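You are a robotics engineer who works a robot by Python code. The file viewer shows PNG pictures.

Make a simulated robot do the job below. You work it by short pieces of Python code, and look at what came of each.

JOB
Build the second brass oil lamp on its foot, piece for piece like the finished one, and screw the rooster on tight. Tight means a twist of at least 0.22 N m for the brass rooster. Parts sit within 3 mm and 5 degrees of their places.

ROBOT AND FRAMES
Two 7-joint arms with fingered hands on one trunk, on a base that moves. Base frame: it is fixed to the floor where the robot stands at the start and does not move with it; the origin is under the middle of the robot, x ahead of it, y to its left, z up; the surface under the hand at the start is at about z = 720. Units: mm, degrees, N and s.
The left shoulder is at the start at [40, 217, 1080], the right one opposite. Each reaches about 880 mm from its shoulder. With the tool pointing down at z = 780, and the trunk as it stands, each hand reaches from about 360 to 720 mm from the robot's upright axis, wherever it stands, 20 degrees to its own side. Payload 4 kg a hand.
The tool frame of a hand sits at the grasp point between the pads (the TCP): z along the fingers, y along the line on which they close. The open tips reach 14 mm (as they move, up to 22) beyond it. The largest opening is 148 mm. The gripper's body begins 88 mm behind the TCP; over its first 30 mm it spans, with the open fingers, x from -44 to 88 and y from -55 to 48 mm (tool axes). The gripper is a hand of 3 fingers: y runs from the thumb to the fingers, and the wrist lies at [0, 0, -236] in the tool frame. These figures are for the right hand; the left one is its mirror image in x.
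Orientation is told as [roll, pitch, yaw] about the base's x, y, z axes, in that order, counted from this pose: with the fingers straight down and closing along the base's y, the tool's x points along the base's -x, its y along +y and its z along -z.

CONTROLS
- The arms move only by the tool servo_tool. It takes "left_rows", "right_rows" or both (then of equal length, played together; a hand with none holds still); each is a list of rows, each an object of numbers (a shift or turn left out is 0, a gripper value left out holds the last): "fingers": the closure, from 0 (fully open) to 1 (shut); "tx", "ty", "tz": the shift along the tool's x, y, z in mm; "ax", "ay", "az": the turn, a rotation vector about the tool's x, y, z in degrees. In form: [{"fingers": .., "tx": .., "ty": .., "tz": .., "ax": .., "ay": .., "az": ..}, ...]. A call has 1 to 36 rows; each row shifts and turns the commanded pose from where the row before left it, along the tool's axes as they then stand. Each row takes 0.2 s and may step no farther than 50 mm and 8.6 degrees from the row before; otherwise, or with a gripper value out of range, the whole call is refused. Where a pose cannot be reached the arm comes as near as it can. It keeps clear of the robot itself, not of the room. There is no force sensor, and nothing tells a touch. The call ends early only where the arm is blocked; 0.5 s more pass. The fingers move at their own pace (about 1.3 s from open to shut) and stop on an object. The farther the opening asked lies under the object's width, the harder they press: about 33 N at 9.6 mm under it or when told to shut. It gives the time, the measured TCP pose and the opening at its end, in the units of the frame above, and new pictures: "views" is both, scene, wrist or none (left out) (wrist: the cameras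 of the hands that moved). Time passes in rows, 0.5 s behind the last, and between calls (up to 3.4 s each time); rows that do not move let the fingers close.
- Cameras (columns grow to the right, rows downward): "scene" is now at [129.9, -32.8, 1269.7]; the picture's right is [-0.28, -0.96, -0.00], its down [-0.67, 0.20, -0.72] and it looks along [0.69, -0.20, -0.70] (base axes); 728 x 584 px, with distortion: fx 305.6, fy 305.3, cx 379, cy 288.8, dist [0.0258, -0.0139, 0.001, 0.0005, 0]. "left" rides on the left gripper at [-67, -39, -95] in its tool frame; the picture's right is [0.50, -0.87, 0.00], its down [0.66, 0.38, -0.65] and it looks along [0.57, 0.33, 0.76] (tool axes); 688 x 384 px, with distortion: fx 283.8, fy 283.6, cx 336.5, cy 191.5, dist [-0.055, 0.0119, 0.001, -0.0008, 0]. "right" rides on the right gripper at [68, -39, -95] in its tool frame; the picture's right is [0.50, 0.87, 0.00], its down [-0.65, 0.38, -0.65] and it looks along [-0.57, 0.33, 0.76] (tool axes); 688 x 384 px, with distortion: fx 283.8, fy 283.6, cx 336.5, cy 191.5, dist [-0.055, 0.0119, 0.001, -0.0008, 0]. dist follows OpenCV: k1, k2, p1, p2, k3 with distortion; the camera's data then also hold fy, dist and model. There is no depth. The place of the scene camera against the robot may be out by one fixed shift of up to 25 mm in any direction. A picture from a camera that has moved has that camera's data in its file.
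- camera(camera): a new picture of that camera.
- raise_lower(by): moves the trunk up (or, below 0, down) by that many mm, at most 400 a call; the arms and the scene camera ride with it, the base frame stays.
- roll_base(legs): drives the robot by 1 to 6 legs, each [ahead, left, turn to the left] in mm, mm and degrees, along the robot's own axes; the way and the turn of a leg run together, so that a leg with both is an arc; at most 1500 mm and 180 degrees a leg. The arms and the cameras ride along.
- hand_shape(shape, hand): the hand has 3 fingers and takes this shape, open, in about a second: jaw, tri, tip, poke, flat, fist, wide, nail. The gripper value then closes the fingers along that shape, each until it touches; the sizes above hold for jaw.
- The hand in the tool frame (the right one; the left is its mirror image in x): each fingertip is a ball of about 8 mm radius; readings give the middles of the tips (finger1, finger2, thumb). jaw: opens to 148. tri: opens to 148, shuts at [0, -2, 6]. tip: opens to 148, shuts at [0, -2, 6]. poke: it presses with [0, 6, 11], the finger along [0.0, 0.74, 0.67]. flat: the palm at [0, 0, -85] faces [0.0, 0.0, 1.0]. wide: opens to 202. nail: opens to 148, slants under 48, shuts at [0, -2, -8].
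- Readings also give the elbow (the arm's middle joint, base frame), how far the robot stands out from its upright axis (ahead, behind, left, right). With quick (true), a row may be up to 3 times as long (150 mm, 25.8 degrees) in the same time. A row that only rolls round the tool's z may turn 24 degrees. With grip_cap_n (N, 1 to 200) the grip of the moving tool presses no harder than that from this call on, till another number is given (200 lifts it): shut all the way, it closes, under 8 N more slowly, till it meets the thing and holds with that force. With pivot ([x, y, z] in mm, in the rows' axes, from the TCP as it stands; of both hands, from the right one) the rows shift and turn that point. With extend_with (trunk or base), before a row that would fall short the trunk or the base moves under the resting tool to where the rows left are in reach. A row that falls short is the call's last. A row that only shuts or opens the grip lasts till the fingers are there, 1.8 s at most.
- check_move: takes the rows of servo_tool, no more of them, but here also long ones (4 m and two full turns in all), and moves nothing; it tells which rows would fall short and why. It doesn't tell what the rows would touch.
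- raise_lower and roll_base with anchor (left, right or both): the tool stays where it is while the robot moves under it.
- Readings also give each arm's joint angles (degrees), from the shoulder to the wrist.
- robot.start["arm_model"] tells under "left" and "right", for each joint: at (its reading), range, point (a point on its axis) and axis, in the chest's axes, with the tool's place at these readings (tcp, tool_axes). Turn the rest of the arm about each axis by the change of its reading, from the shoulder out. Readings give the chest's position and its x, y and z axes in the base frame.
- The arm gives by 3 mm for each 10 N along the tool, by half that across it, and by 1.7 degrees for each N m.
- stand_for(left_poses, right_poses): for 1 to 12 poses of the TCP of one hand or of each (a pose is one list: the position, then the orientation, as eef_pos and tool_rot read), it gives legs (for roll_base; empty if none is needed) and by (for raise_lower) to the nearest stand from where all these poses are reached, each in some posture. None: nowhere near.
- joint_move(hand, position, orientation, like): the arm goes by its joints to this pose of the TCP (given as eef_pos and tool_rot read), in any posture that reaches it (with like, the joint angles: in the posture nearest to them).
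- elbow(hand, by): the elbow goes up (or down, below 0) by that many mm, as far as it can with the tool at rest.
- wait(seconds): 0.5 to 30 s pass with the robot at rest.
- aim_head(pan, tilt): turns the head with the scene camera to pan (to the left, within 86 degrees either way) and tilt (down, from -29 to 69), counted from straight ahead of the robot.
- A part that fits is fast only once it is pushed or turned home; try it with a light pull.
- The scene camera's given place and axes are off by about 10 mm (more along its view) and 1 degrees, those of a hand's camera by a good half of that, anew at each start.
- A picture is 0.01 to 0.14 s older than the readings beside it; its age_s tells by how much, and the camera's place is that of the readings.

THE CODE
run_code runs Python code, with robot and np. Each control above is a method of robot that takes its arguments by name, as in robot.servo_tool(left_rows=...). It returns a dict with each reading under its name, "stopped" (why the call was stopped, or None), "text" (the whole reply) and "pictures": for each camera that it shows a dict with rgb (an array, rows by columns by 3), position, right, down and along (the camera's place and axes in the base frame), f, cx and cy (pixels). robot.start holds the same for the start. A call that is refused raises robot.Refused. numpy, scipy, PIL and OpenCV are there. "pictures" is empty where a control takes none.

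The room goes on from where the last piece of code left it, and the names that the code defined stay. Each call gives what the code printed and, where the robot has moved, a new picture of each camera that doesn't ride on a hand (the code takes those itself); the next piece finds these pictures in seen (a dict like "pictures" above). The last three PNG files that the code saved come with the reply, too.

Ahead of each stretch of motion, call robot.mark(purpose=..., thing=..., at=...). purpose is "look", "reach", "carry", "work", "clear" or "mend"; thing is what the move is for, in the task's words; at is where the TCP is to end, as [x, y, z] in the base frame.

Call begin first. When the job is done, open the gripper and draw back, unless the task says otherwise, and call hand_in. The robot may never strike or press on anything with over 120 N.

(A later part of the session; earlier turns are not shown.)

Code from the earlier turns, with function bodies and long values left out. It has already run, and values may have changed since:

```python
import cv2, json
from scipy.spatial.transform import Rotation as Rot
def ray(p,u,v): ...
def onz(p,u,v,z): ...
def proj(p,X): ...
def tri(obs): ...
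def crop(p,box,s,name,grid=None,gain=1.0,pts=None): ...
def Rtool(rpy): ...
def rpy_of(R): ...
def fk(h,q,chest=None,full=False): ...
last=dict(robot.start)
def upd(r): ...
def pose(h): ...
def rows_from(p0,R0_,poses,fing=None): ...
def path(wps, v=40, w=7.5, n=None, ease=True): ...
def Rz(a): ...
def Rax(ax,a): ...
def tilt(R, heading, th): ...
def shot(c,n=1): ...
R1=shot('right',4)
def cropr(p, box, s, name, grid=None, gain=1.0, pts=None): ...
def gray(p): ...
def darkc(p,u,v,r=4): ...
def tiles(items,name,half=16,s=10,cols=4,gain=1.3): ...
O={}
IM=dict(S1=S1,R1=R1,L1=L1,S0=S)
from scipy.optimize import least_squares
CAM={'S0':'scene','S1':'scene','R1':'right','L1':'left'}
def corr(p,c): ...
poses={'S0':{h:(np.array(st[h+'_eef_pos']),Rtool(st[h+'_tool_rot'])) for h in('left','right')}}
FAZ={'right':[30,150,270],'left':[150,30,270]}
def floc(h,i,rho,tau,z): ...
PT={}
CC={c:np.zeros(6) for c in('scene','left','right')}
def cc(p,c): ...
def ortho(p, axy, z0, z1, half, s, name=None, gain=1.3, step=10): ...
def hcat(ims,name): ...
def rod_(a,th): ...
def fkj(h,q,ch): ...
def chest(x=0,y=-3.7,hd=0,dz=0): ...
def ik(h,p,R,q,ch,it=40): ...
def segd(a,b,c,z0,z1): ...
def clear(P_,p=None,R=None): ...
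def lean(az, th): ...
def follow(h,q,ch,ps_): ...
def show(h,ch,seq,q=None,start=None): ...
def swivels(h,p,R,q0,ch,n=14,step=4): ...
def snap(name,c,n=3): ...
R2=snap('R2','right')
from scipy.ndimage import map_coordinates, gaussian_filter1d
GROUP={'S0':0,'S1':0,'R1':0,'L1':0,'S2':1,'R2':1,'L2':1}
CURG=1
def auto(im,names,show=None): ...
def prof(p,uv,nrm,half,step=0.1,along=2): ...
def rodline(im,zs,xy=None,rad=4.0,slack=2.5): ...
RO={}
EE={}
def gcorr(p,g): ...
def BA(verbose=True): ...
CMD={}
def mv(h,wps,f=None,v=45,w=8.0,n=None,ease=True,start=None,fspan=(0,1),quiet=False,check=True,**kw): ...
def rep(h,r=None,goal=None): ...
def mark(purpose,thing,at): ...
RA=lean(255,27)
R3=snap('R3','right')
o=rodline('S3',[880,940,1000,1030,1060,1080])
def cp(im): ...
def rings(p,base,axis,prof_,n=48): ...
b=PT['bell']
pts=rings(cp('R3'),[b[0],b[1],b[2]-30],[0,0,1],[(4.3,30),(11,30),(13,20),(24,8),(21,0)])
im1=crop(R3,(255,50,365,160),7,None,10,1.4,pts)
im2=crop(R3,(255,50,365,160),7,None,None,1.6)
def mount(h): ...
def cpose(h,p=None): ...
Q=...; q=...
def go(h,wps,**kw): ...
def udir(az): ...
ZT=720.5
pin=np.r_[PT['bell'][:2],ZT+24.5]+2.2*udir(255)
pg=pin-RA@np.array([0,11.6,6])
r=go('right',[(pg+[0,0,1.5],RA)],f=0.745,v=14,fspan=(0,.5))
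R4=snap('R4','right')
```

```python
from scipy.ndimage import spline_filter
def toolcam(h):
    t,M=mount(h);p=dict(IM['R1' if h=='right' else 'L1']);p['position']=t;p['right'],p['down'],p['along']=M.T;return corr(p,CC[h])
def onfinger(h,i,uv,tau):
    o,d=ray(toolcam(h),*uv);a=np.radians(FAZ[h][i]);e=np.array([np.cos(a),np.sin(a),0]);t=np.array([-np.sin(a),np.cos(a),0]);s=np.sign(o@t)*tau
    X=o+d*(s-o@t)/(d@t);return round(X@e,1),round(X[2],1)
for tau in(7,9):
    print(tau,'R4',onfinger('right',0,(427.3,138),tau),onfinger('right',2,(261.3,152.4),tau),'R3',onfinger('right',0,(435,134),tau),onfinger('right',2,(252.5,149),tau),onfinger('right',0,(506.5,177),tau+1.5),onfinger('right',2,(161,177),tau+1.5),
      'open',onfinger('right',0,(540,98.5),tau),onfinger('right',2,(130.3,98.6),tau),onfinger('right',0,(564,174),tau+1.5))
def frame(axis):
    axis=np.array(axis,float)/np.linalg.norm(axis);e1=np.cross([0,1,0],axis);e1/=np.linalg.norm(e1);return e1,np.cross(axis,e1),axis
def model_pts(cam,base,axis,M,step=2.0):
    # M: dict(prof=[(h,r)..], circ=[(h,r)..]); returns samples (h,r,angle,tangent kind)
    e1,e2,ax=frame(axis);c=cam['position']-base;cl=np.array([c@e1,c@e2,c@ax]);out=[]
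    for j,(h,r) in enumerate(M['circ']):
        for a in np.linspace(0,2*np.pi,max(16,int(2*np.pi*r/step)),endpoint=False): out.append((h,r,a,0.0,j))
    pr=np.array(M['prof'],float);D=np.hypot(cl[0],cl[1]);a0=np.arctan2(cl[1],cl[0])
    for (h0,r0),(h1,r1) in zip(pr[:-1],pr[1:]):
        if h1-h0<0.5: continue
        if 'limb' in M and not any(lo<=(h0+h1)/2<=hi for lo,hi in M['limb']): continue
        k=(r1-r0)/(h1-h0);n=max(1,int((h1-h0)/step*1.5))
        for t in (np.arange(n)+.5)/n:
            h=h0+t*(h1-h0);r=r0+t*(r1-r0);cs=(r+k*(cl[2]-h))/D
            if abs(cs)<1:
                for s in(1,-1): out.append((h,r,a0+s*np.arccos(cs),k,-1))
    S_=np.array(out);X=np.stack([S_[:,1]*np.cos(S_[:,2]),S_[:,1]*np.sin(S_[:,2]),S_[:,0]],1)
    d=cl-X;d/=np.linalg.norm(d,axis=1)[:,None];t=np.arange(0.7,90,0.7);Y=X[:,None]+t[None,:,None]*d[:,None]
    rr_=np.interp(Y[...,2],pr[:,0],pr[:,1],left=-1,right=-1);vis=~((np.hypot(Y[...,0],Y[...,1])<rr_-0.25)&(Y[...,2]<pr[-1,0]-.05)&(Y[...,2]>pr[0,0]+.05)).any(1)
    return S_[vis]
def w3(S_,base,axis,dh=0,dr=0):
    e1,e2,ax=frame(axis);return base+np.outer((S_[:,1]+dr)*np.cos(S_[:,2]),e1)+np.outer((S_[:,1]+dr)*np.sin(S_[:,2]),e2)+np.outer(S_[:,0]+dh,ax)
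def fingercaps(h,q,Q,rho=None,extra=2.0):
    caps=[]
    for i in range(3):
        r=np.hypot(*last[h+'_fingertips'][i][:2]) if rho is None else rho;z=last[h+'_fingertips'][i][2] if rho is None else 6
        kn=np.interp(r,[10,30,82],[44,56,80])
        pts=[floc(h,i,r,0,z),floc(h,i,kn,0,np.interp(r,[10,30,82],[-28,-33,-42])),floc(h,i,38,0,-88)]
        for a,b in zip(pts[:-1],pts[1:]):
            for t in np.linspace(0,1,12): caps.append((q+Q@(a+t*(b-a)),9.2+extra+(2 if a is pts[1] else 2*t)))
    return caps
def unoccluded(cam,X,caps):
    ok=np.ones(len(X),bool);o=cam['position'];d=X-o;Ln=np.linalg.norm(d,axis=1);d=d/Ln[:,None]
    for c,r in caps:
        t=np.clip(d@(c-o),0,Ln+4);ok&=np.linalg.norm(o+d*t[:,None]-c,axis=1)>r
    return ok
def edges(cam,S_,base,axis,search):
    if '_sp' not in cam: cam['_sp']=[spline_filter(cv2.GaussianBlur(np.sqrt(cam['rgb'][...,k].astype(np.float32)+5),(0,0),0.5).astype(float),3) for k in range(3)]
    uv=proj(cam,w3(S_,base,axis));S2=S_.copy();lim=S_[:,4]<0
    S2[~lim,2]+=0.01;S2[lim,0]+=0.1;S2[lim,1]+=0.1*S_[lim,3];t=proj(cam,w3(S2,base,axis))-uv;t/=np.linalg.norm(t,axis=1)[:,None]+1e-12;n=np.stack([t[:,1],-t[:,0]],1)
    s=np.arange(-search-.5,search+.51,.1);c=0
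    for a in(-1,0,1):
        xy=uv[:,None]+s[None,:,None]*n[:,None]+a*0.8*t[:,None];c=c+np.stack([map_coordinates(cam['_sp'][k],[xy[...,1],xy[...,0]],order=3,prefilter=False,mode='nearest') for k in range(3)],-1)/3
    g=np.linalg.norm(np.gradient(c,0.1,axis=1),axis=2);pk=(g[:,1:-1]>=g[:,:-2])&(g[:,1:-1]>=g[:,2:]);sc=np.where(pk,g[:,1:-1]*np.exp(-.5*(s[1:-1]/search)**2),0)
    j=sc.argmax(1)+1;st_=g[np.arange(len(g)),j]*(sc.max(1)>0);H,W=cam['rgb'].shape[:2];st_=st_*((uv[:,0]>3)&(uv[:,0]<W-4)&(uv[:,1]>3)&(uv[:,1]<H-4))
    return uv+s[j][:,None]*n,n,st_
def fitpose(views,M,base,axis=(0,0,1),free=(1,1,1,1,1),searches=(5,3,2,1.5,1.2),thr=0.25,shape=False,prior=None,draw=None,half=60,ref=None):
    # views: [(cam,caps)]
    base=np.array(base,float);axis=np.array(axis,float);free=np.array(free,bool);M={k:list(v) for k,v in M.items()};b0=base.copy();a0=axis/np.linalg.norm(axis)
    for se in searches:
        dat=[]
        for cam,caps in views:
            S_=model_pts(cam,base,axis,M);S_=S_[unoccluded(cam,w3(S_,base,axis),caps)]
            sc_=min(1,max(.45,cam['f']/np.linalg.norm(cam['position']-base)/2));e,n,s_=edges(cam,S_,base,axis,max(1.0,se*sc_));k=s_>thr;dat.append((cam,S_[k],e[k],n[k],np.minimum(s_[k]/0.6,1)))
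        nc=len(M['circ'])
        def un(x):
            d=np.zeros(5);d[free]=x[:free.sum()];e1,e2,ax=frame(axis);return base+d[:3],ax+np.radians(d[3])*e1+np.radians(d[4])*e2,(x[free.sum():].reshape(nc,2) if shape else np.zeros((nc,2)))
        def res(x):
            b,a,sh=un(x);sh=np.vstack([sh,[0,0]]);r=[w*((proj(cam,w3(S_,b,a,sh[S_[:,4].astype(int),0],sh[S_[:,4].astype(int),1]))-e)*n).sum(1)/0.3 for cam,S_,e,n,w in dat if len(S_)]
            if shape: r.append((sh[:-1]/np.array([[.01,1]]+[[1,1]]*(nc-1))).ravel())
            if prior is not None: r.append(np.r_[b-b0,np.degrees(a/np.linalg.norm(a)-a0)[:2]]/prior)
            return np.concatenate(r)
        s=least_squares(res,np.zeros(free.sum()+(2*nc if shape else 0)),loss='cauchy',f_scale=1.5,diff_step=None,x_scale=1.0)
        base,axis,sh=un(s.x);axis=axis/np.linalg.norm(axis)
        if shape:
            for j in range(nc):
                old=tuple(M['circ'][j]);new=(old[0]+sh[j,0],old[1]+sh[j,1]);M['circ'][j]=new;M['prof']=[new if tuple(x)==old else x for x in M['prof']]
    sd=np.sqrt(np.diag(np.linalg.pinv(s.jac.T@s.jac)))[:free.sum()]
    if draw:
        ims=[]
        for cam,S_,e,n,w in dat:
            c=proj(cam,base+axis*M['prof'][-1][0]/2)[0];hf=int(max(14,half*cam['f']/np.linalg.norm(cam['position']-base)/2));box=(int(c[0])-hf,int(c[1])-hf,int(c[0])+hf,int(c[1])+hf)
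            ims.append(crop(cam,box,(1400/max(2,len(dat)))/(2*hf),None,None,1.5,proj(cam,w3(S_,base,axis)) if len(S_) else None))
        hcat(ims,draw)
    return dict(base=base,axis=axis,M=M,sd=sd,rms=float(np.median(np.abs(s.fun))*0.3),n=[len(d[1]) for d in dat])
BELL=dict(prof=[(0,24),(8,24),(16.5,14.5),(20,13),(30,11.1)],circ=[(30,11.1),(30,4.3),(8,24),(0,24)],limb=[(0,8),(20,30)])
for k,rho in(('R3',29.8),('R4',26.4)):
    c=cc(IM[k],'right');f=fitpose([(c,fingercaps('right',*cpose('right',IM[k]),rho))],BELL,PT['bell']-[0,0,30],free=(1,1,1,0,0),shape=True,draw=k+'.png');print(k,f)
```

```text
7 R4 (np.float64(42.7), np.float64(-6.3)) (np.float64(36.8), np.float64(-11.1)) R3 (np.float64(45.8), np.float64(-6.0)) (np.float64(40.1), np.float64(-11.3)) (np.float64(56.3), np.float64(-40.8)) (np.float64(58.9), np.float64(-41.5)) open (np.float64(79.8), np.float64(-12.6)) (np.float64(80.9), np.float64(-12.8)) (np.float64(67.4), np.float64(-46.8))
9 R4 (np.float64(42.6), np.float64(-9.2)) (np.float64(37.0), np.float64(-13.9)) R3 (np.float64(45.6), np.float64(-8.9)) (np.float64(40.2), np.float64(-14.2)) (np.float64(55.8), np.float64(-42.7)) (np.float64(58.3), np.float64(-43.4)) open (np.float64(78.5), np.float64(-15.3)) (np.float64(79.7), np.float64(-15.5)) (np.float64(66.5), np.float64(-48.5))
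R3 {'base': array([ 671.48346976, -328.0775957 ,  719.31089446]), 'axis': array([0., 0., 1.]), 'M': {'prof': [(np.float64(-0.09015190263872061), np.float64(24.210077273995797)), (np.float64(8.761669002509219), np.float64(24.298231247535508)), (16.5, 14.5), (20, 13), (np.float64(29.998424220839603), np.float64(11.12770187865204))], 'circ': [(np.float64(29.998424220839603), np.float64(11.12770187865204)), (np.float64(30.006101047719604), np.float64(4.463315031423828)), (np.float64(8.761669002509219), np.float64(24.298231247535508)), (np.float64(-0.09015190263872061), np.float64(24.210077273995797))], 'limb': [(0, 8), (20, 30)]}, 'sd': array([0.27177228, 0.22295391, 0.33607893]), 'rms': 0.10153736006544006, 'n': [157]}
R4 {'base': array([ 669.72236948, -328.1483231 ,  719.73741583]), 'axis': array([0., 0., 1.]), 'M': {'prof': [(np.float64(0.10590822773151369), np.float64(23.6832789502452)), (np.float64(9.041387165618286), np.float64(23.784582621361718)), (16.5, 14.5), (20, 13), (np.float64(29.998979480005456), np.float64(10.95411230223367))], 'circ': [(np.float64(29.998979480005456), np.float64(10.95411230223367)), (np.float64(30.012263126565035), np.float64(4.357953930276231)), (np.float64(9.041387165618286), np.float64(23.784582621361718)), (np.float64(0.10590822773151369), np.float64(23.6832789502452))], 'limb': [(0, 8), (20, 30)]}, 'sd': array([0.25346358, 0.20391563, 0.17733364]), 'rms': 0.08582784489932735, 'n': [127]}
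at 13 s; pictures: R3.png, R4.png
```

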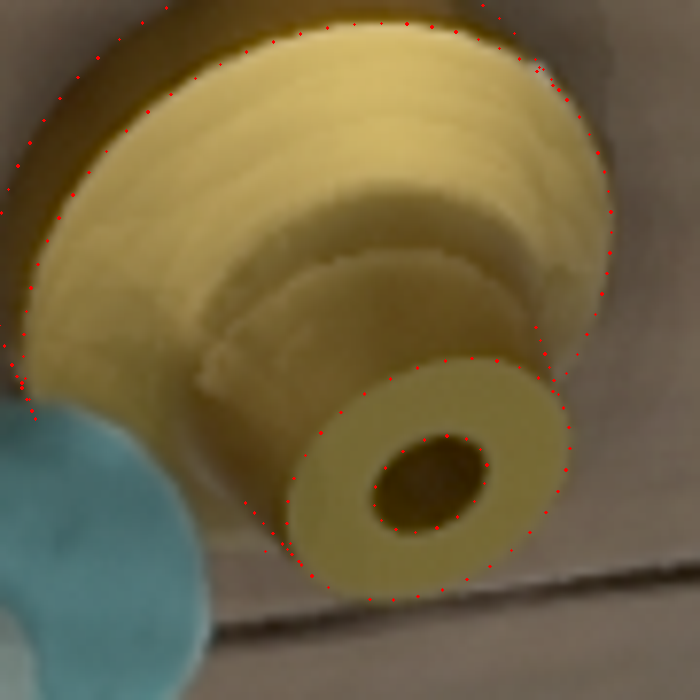

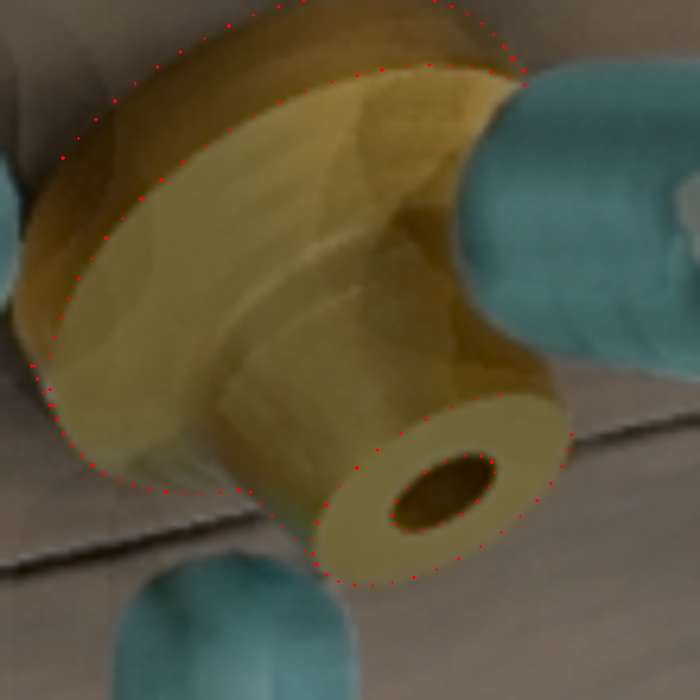

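```python
BELL=dict(prof=[(0,23.9),(9,23.9),(16.5,14.5),(20,13),(30,11.0)],circ=[(30,11.0),(30,4.4),(9,23.9),(0,23.9)],limb=[(0,9),(20,30)])
def rel(h,steps,**kw):
    # steps: list of (world shift, closure or None); the hand keeps its orientation
    q,Q=cpose(h);rows=[]
    for d,f in steps:
        t=Q.T@np.array(d,float);row=dict(tx=float(t[0]),ty=float(t[1]),tz=float(t[2]))
        if f is not None: row['fingers']=float(f);CMD[h]=f
        rows.append(row)
    r=upd(robot.servo_tool(**{h+'_rows':rows},**kw));rep(h,r);q2,Q2=cpose(h);print('  cam-pose',q2.round(1),'moved',(q2-q).round(1));return r
def inhand(h,M,base,axis=(0,0,1),name=None,draw='a.png',n=2,**kw):
    p=shot(h,n);q,Q=cpose(h,p);c=cc(p,h)
    if name: IM[name]=p;CAM[name]=h;GROUP[name]=CURG;poses[name]={k:pose(k) for k in('left','right')}
    f=fitpose([(c,fingercaps(h,q,Q))],M,base,axis,draw=draw,**kw);f['bt']=Q.T@(f['base']-q);f['at']=Q.T@f['axis'];f['p']=p
    print('base',f['base'].round(2),'tilt',np.degrees(f['axis'][:2]).round(2),'in tool',f['bt'].round(2),f['at'].round(4),'sd',f['sd'].round(2),'rms %.2f'%f['rms'],f['n']);return f
mark('reach','the bell-shaped brass piece',[665.7,-342.8,744.9])
r=rel('right',[([-.5,2.3,-.6],None),([0,0,0],0.78),([0,0,0],0.815),([0,0,0],None)])
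f=inhand('right',BELL,[669.7,-328.1,720],half=90)
```

```text
t 15.1 stop None right [ 667.2 -343.5  744.1] [27.2, 0.0, -14.9] open 28.9 tips [[17.9, 7.7, 3.7], [-18.3, 8.8, 4.5], [-0.1, -15.6, 3.1]] q [58.5, 46.8, -55.8, 70.8, -117.9, 88.7, 101.5] elb [367.1, -546.3, 951.1] chest [35.1, -119.9, 1083.6]
  cam-pose [ 666.2 -344.   744.7] moved [-0.1  1.3 -0.9]
base [ 669.83 -329.81  719.58] tilt [-0.02  0.05] in tool [ 0.17  1.56 29.03] [-0.001   0.458  -0.8889] sd [0.12 0.15 0.1  0.19 0.22] rms 0.10 [80]
at 15 s; pictures: scene, a.png
```

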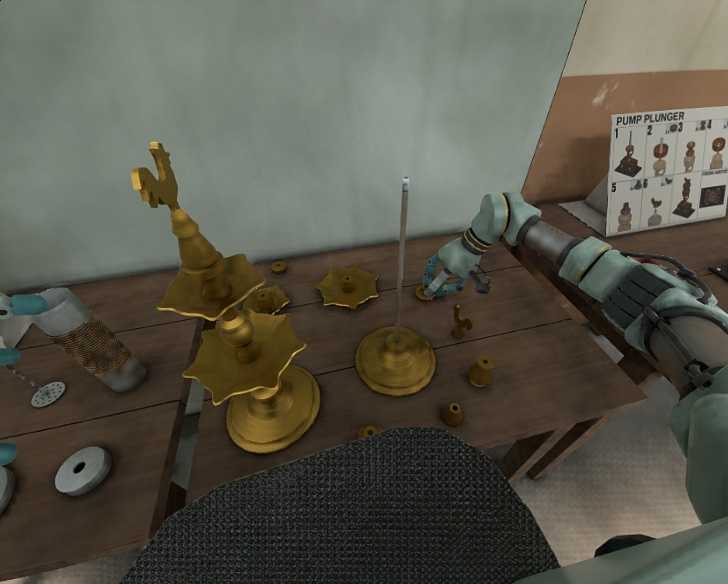

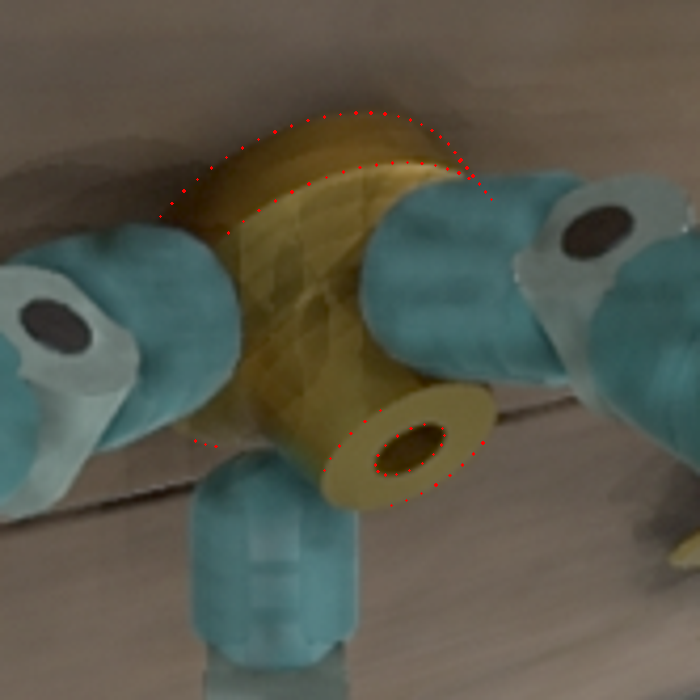

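```python
mark('carry','the bell-shaped brass piece',[666,-344,751])
r=rel('right',[([0,0,3],None),([0,0,3],None)])
f=inhand('right',BELL,f['base']+[0,0,6],half=90,searches=(12,8,5,3,2,1.5,1.2))
crop(f['p'],(200,70,480,300),4,'b.png',10,1.3)
```

```text
t 16.1 stop None right [ 665.1 -343.7  748.6] [27.2, 0.0, -14.9] open 27.4 tips [[18.3, 12.2, 5.6], [-18.6, 11.2, 6.0], [-0.2, -20.9, 5.7]] q [58.7, 47.3, -55.8, 72.0, -118.0, 89.1, 102.2] elb [371.5, -545.3, 956.8] chest [35.4, -120.2, 1083.6]
  cam-pose [ 663.1 -343.5  748.3] moved [-3.1  0.5  3.6]
base [ 671.86 -325.24  716.15] tilt [11.91  9.23] in tool [-3.71  3.15 37.71] [-0.1604  0.6248 -0.7641] sd [0.32 0.29 0.24 0.37 0.35] rms 0.35 [61]
at 16 s; pictures: scene, a.png, b.png
```

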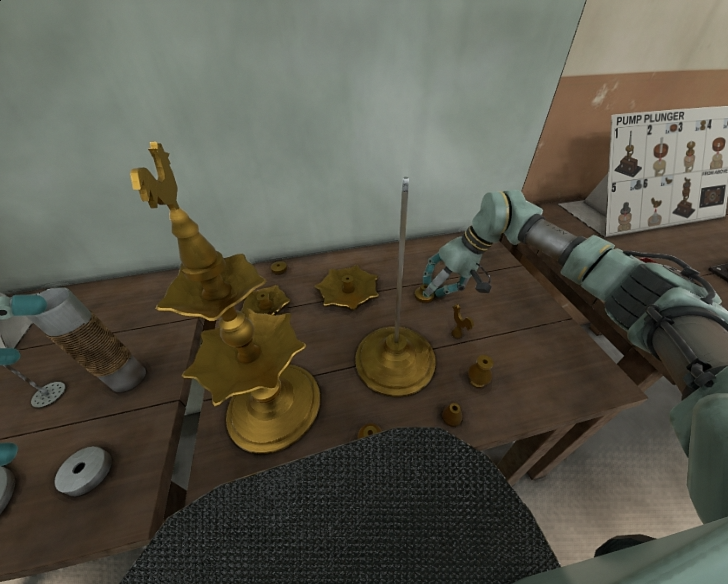

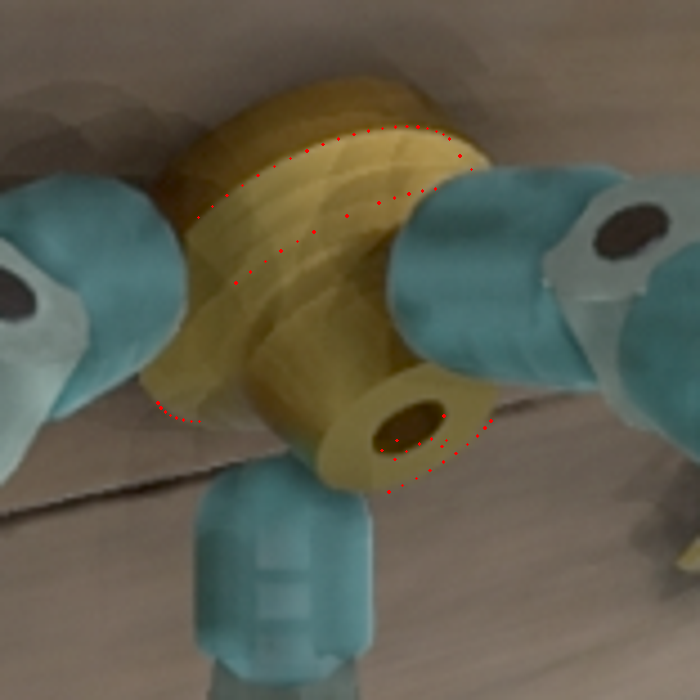

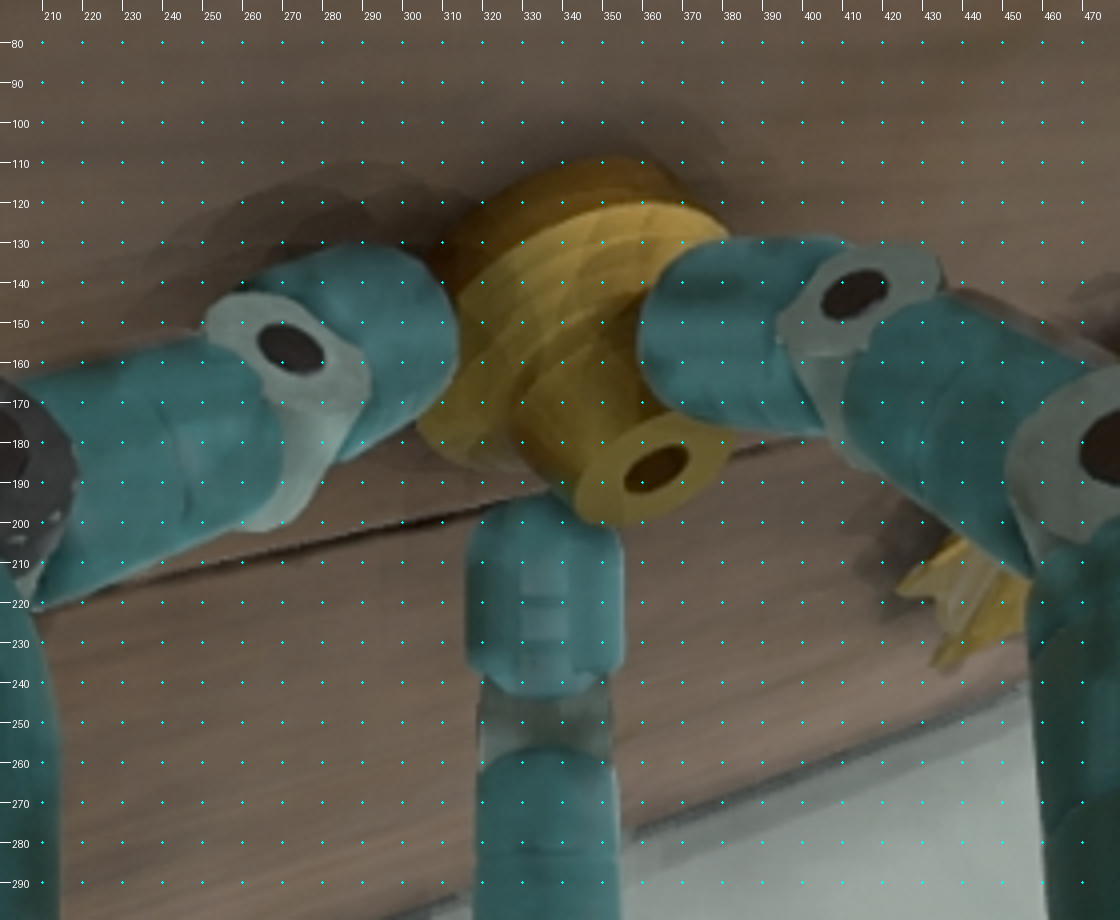

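```python
f=inhand('right',BELL,[669,-329.5,720],half=90,free=(1,1,1,0,0),searches=(8,5,3,2,1.5,1.2))
s=shot('scene',3);print(onz(cc(s,'scene'),*darkc(s,425,286,3),750))
for c in (0.5,0.55,0.6): print(c,147.9-149*c)
```

```text
base [ 667.23 -328.    718.9 ] tilt [0. 0.] in tool [ 0.05  0.96 33.5 ] [-0.0011  0.4545 -0.8907] sd [0.09 0.09 0.1 ] rms 0.10 [94]
[ 671.42814262 -330.67275109  750.        ]
0.5 73.4
0.55 65.95
0.6 58.500000000000014
at 16 s; pictures: a.png
```

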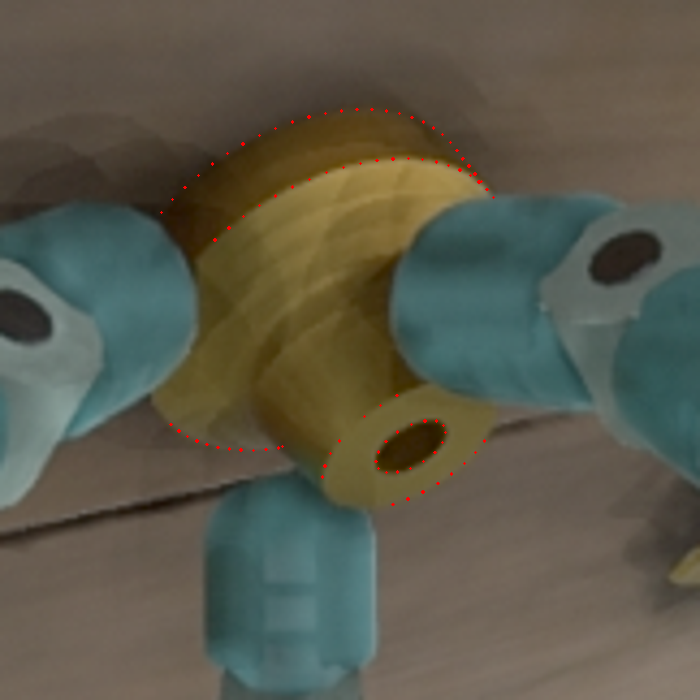

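```python
RV=lean(255,0);b=f['base'];q,Q=cpose('right')
pg=b-RV@np.array([0,13,6+12.5])
mark('mend','the bell-shaped brass piece',pg)
r=go('right',[((q+pg)/2+[0,0,8],lean(255,13)),(pg,RV)],f=0.55,v=12,w=7,fspan=(0,.6))
q,Q=cpose('right');f=inhand('right',BELL,q+Q@[0,13,18.5],half=90,free=(1,1,1,0,0),searches=(10,8,5,3,2,1.5,1.2))
```

```text
t 17.8 stop None right [ 664.7 -341.2  740.1] [0.2, 0.2, -15.1] open 65.7 tips [[35.3, 20.7, 6.2], [-34.8, 21.4, 5.7], [0.7, -41.1, 5.8]] q [72.4, 37.6, -76.1, 67.6, -137.0, 105.4, 108.5] elb [419.4, -485.7, 997.6] chest [35.5, -120.0, 1083.6]
  cam-pose [ 664.  -341.3  739.3] err [ 0.2 -0.7  1.9] [0.22 0.09 0.02]
base [ 667.32 -328.47  720.3 ] tilt [0. 0.] in tool [ 0.11 13.18 19.01] [ 0.0024  0.0033 -1.    ] sd [0.06 0.03 0.08] rms 0.13 [158]
at 18 s; pictures: scene, a.png
```

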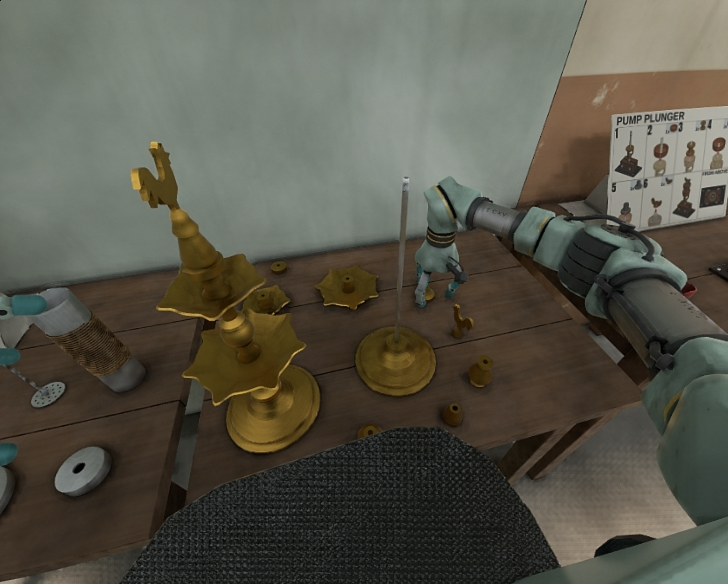

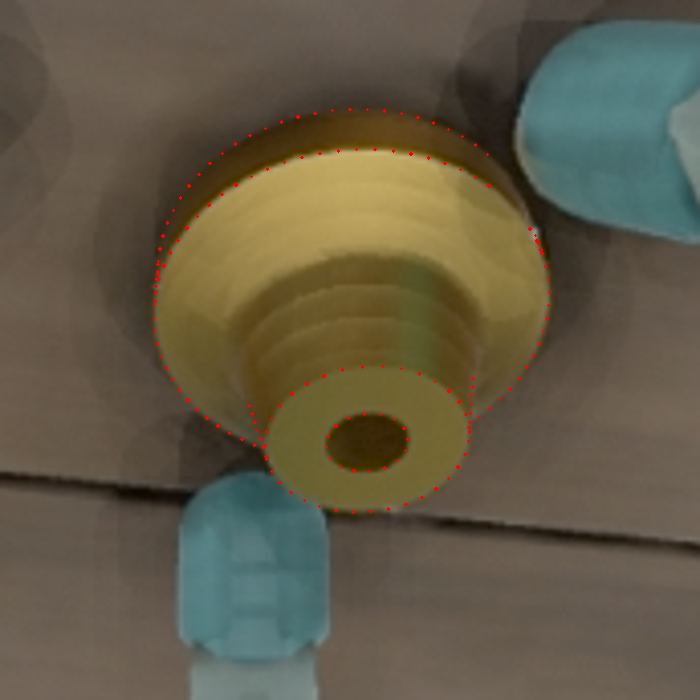

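```python
mark('mend','the bell-shaped brass piece',[663.6,-343,735])
r=rel('right',[(1.6*udir(255)+[0,0,-4.5],None),([0,0,0],None),([0,0,0],1.0),([0,0,0],None)],grip_cap_n=7)
q,Q=cpose('right');f=inhand('right',BELL,q+Q@[0,13,14.5],half=110,searches=(10,8,5,3,2,1.5,1.2))
```

```text
t 20.2 stop None right [ 664.8 -343.3  735.6] [0.1, 0.2, -15.0] open 33.1 tips [[30.5, 16.9, 6.5], [-31.4, 18.3, 6.0], [0.3, -14.3, 5.0]] q [72.1, 37.6, -76.1, 67.2, -137.1, 104.9, 108.4] elb [418.8, -489.5, 994.4] chest [35.0, -119.9, 1083.6]
  cam-pose [ 663.9 -342.5  734. ] moved [-0.1 -1.1 -5.2]
base [ 667.62 -328.13  719.23] tilt [-0.07 -0.06] in tool [ 0.15 14.81 14.8 ] [ 0.0029 -0.0021 -1.    ] sd [0.09 0.05 0.09 0.13 0.1 ] rms 0.12 [110]
at 20 s; pictures: scene, a.png
```

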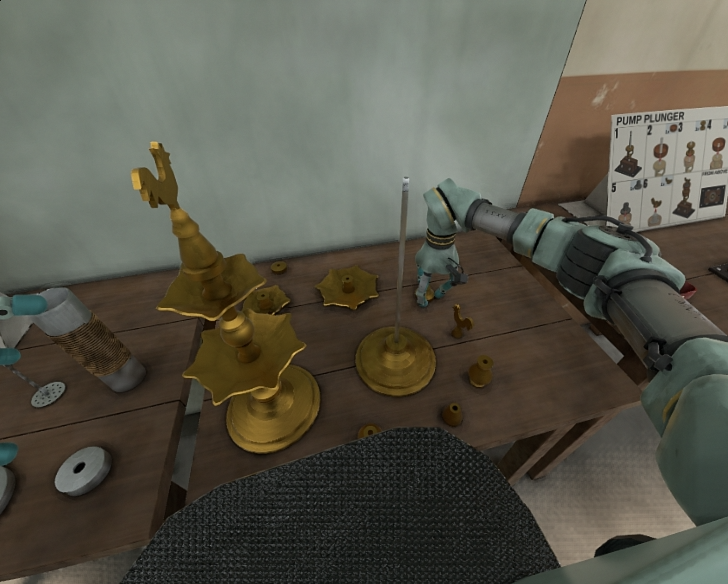

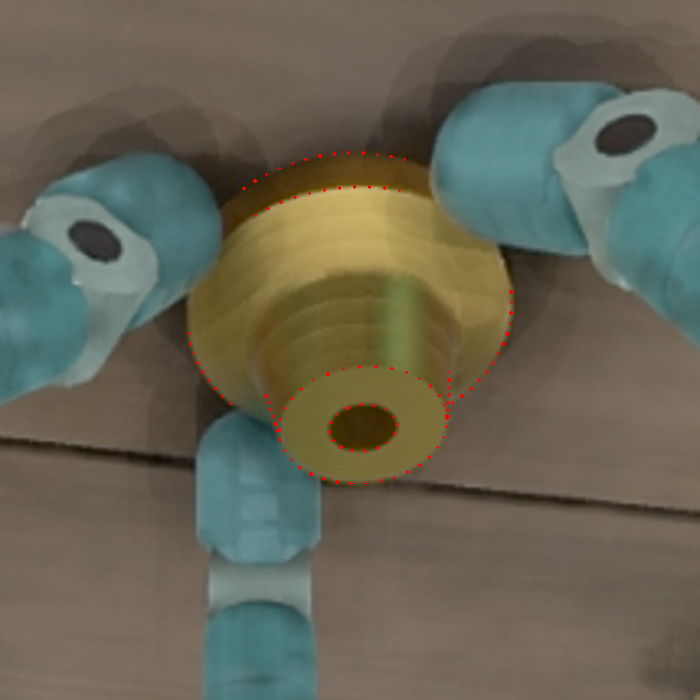

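```python
mark('carry','the bell-shaped brass piece',[664,-343,765])
r=rel('right',[([0,0,0],1.0),([0,0,4],None),([0,0,10],None),([0,0,16],None)],grip_cap_n=10)
q,Q=cpose('right');f=inhand('right',BELL,q+Q@f['bt'],half=110,searches=(8,5,3,2,1.5,1.2))
```

```text
t 21.6 stop None right [ 664.7 -343.1  761.5] [0.2, 0.2, -14.9] open 15.2 tips [[18.5, 10.7, 4.8], [-18.9, 11.0, 4.9], [0.2, -5.8, 5.4]] q [74.9, 38.5, -76.8, 69.3, -136.7, 107.9, 108.0] elb [424.0, -490.9, 1008.7] chest [35.5, -119.9, 1083.6]
  cam-pose [ 664.  -341.5  762. ] moved [ 0.1  1.  28. ]
base [ 671.32 -320.73  737.46] tilt [11.86 -8.15] in tool [-1.78 21.87 24.64] [-0.2331 -0.0815 -0.969 ] sd [0.44 0.37 0.37 0.73 0.55] rms 0.27 [26]
at 22 s; pictures: scene, a.png
```

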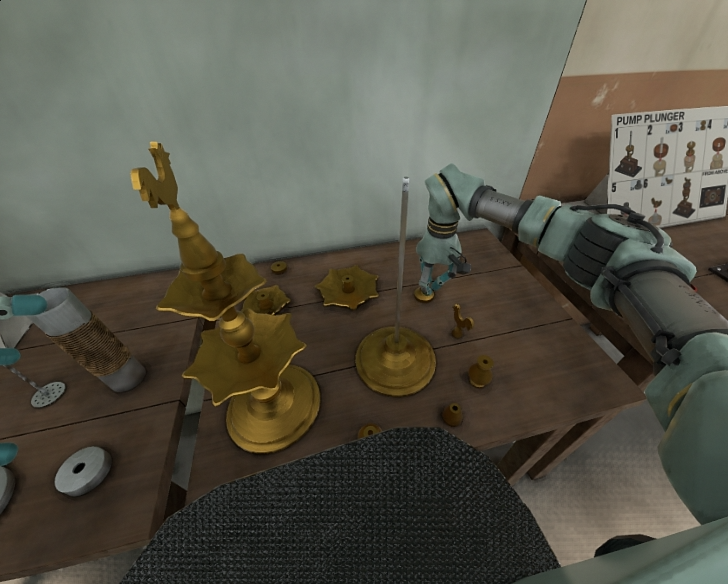

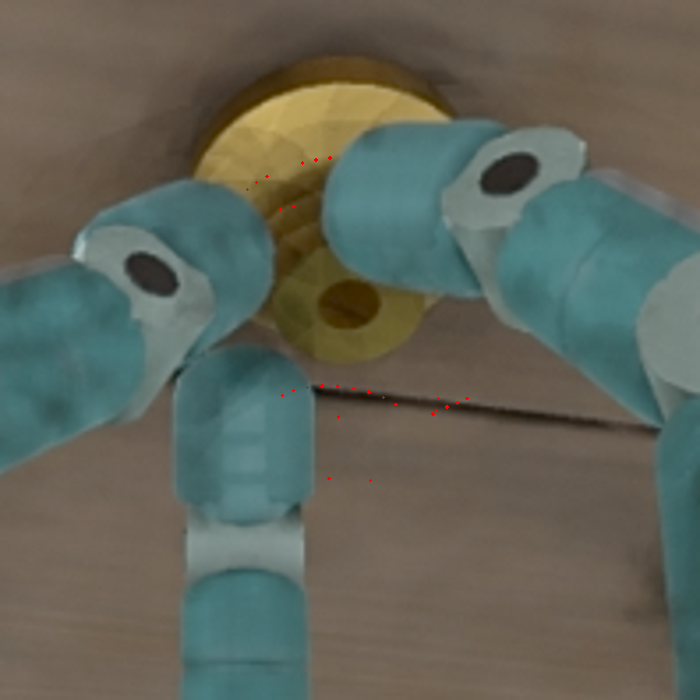

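```python
q,Q=cpose('right');f=inhand('right',BELL,q+Q@[0.1,14.8,42],half=110,free=(1,1,1,0,0),searches=(10,8,5,3,2,1.5,1.2))
crop(f['p'],(230,70,450,260),5,'b.png',10,1.3)
```

```text
base [ 667.6  -325.52  720.11] tilt [0. 0.] in tool [ 0.51 16.24 41.98] [ 0.0037  0.0024 -1.    ] sd [0.09 0.06 0.17] rms 0.14 [75]
at 22 s; pictures: a.png, b.png
```

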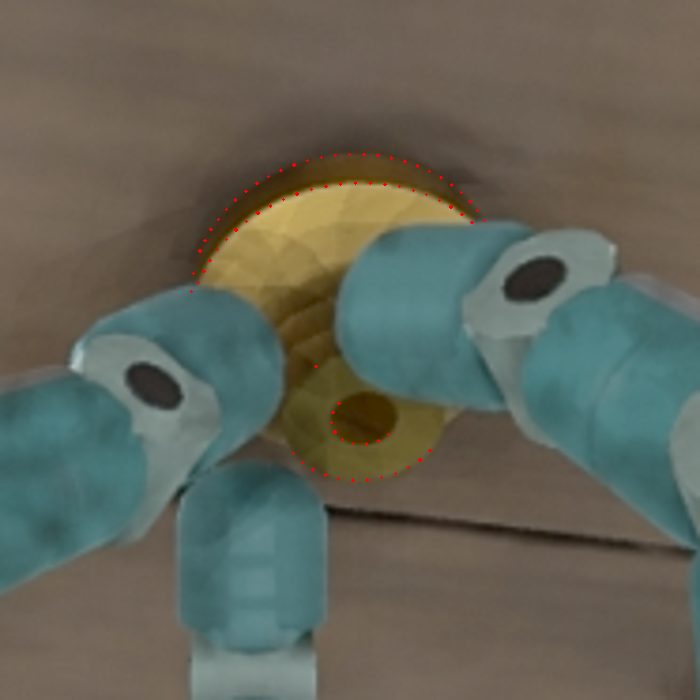

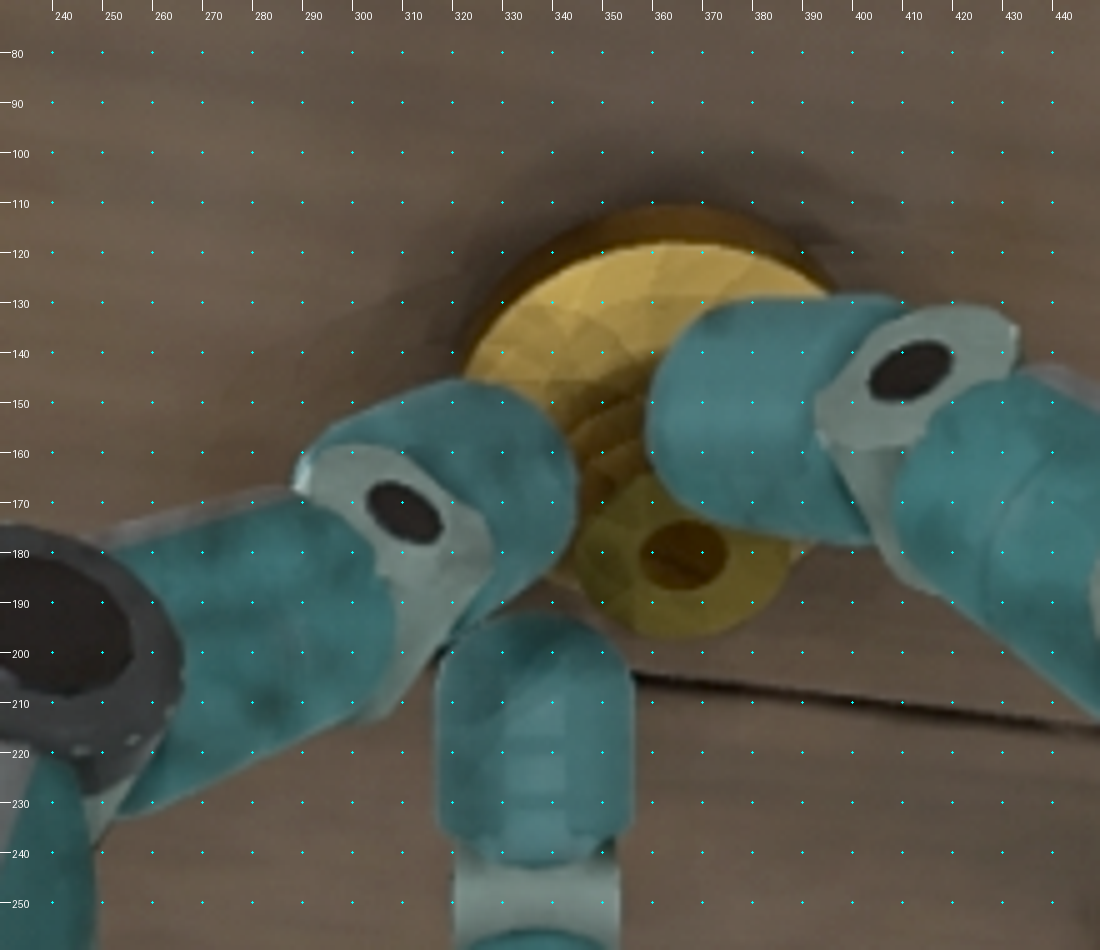

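```python
def trows(h,steps,**kw):
    rows=[]
    for d,f_ in steps:
        row=dict(tx=float(d[0]),ty=float(d[1]),tz=float(d[2]))
        if len(d)>3: row.update(ax=float(d[3]),ay=float(d[4]),az=float(d[5]))
        if f_ is not None: row['fingers']=float(f_);CMD[h]=f_
        rows.append(row)
    r=upd(robot.servo_tool(**{h+'_rows':rows},**kw));rep(h,r);return r
q,Q=cpose('right');mark('mend','the bell-shaped brass piece',q+Q@[.5,16.2,11.5])
r=trows('right',[([0.2,6,0],0.74),([.3,9,2],None),([0,1.2,7],None),([0,0,2.5],None),([0,0,0],None),([0,0,0],1.0),([0,0,0],None),([0,0,0],None)],grip_cap_n=22)
q,Q=cpose('right');f=inhand('right',BELL,q+Q@[0,0,30.5],half=110,searches=(8,5,3,2,1.5,1.2))
```

```text
t 24.7 stop None right [ 669.4 -328.2  752.5] [0.2, 0.3, -14.9] open 18.9 tips [[15.3, 9.1, 6.0], [-14.2, 8.6, 5.6], [0.3, -15.2, 5.0]] q [74.2, 36.1, -76.7, 67.1, -137.0, 106.9, 108.8] elb [429.2, -477.5, 1000.5] chest [35.5, -119.8, 1083.6]
base [ 667.53 -325.13  720.45] tilt [-0.67  0.03] in tool [ 0.62  0.3  31.48] [ 1.410e-02  2.000e-04 -9.999e-01] sd [0.09 0.08 0.26 0.25 0.2 ] rms 0.16 [79]
at 25 s; pictures: scene, a.png
```

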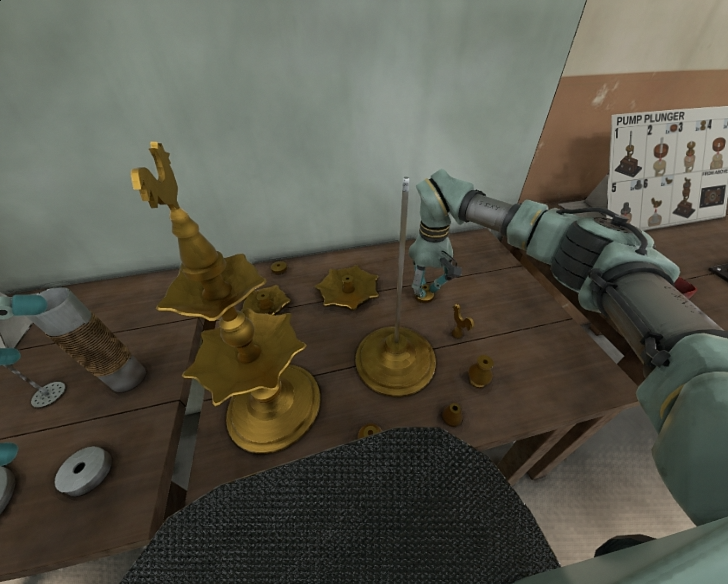

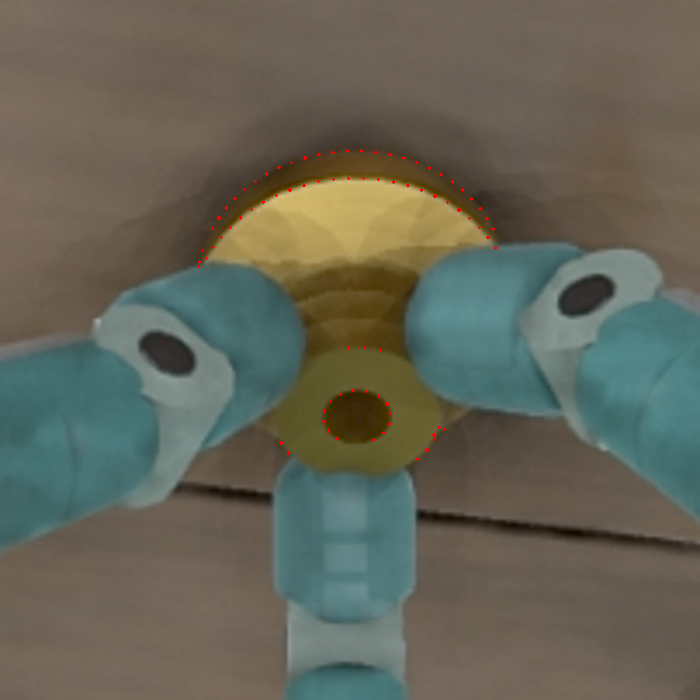

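```python
q,Q=cpose('right');mark('carry','the bell-shaped brass piece',q+[0,0,30])
r=trows('right',[([0,0,-4],None),([0,0,-8],None),([0,0,-10],None),([0,0,-8],None)])
q,Q=cpose('right');f=inhand('right',BELL,q+Q@f['bt'],half=110,searches=(8,5,3,2,1.5,1.2))
```

```text
t 26.0 stop None right [ 669.9 -325.6  781.4] [0.2, 0.2, -14.9] open 19.0 tips [[15.3, 9.1, 6.0], [-14.7, 9.0, 4.7], [0.3, -15.2, 5.0]] q [77.6, 36.7, -77.6, 68.4, -136.6, 110.2, 108.1] elb [430.6, -479.9, 1019.6] chest [35.7, -120.0, 1083.6]
base [ 669.82 -324.82  751.15] tilt [-0.76  1.12] in tool [ 0.18  0.28 32.2 ] [ 0.02    0.018  -0.9996] sd [0.1  0.09 0.31 0.29 0.25] rms 0.19 [81]
at 26 s; pictures: scene, a.png
```

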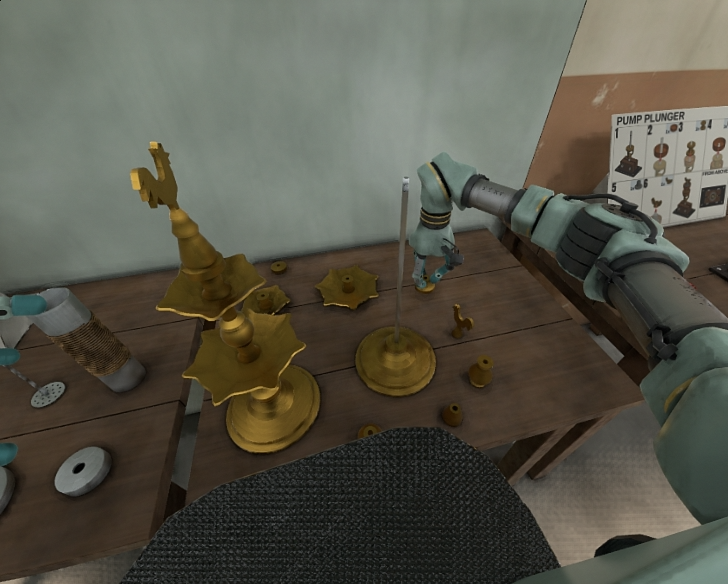

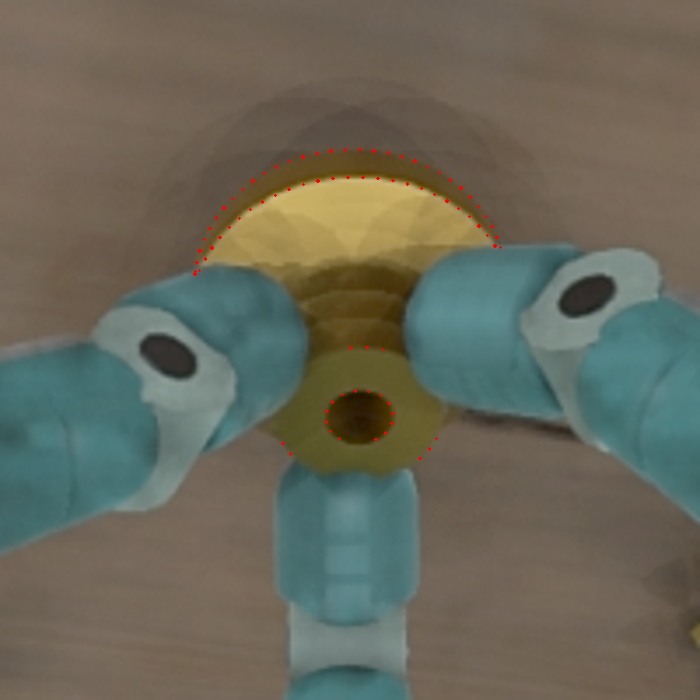

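```python
RT=lean(300,0);TIP=PT['tip'].copy();bt=f['bt'];at_=f['at']
def aligned(R,at_):
    # the orientation next to R in which the held axis at_ stands upright
    a=R@at_;a/=np.linalg.norm(a);v=np.cross(a,[0,0,1]);return Rot.from_rotvec(v).as_matrix()@R
Rg=aligned(RT,at_);pt=TIP+[0,0,12]-Rg@bt;print(pt)
mark('carry','the bell-shaped brass piece',pt)
r=go('right',[([640,-310,940],lean(268,0)),([575,-268,1125],lean(288,0)),([530,-240,1153],lean(296,0)),(pt,Rg)],v=42)
S5=shot('scene',4);R5=shot('right',3);L5=shot('left',4)
crop(S5,(340,100,480,230),7,'a.png',10,1.2);crop(R5,(200,0,480,260),4,'b.png',10,1.3);cropr(L5,(200,200,360,340),7,'c.png',10,1.2,proj(cc(L5,'left'),[TIP]))
```

```text
[ 499.3945943  -220.80028244 1147.66085066]
t 29.0 stop None right [ 497.8 -222.9 1145.2] [1.1, 1.1, 29.8] open 18.9 tips [[15.3, 9.1, 6.0], [-14.7, 9.0, 4.7], [0.3, -15.2, 5.0]] q [123.8, 31.7, -85.9, 87.8, -117.1, 145.7, 73.5] elb [393.7, -455.5, 1265.1] chest [35.2, -119.7, 1083.6]
  cam-pose [ 497.  -221.4 1144.9] err [-2.4 -0.6 -2.8] [ 0.02  0.18 -0.24]
at 29 s; pictures: scene, a.png, b.png, c.png
```

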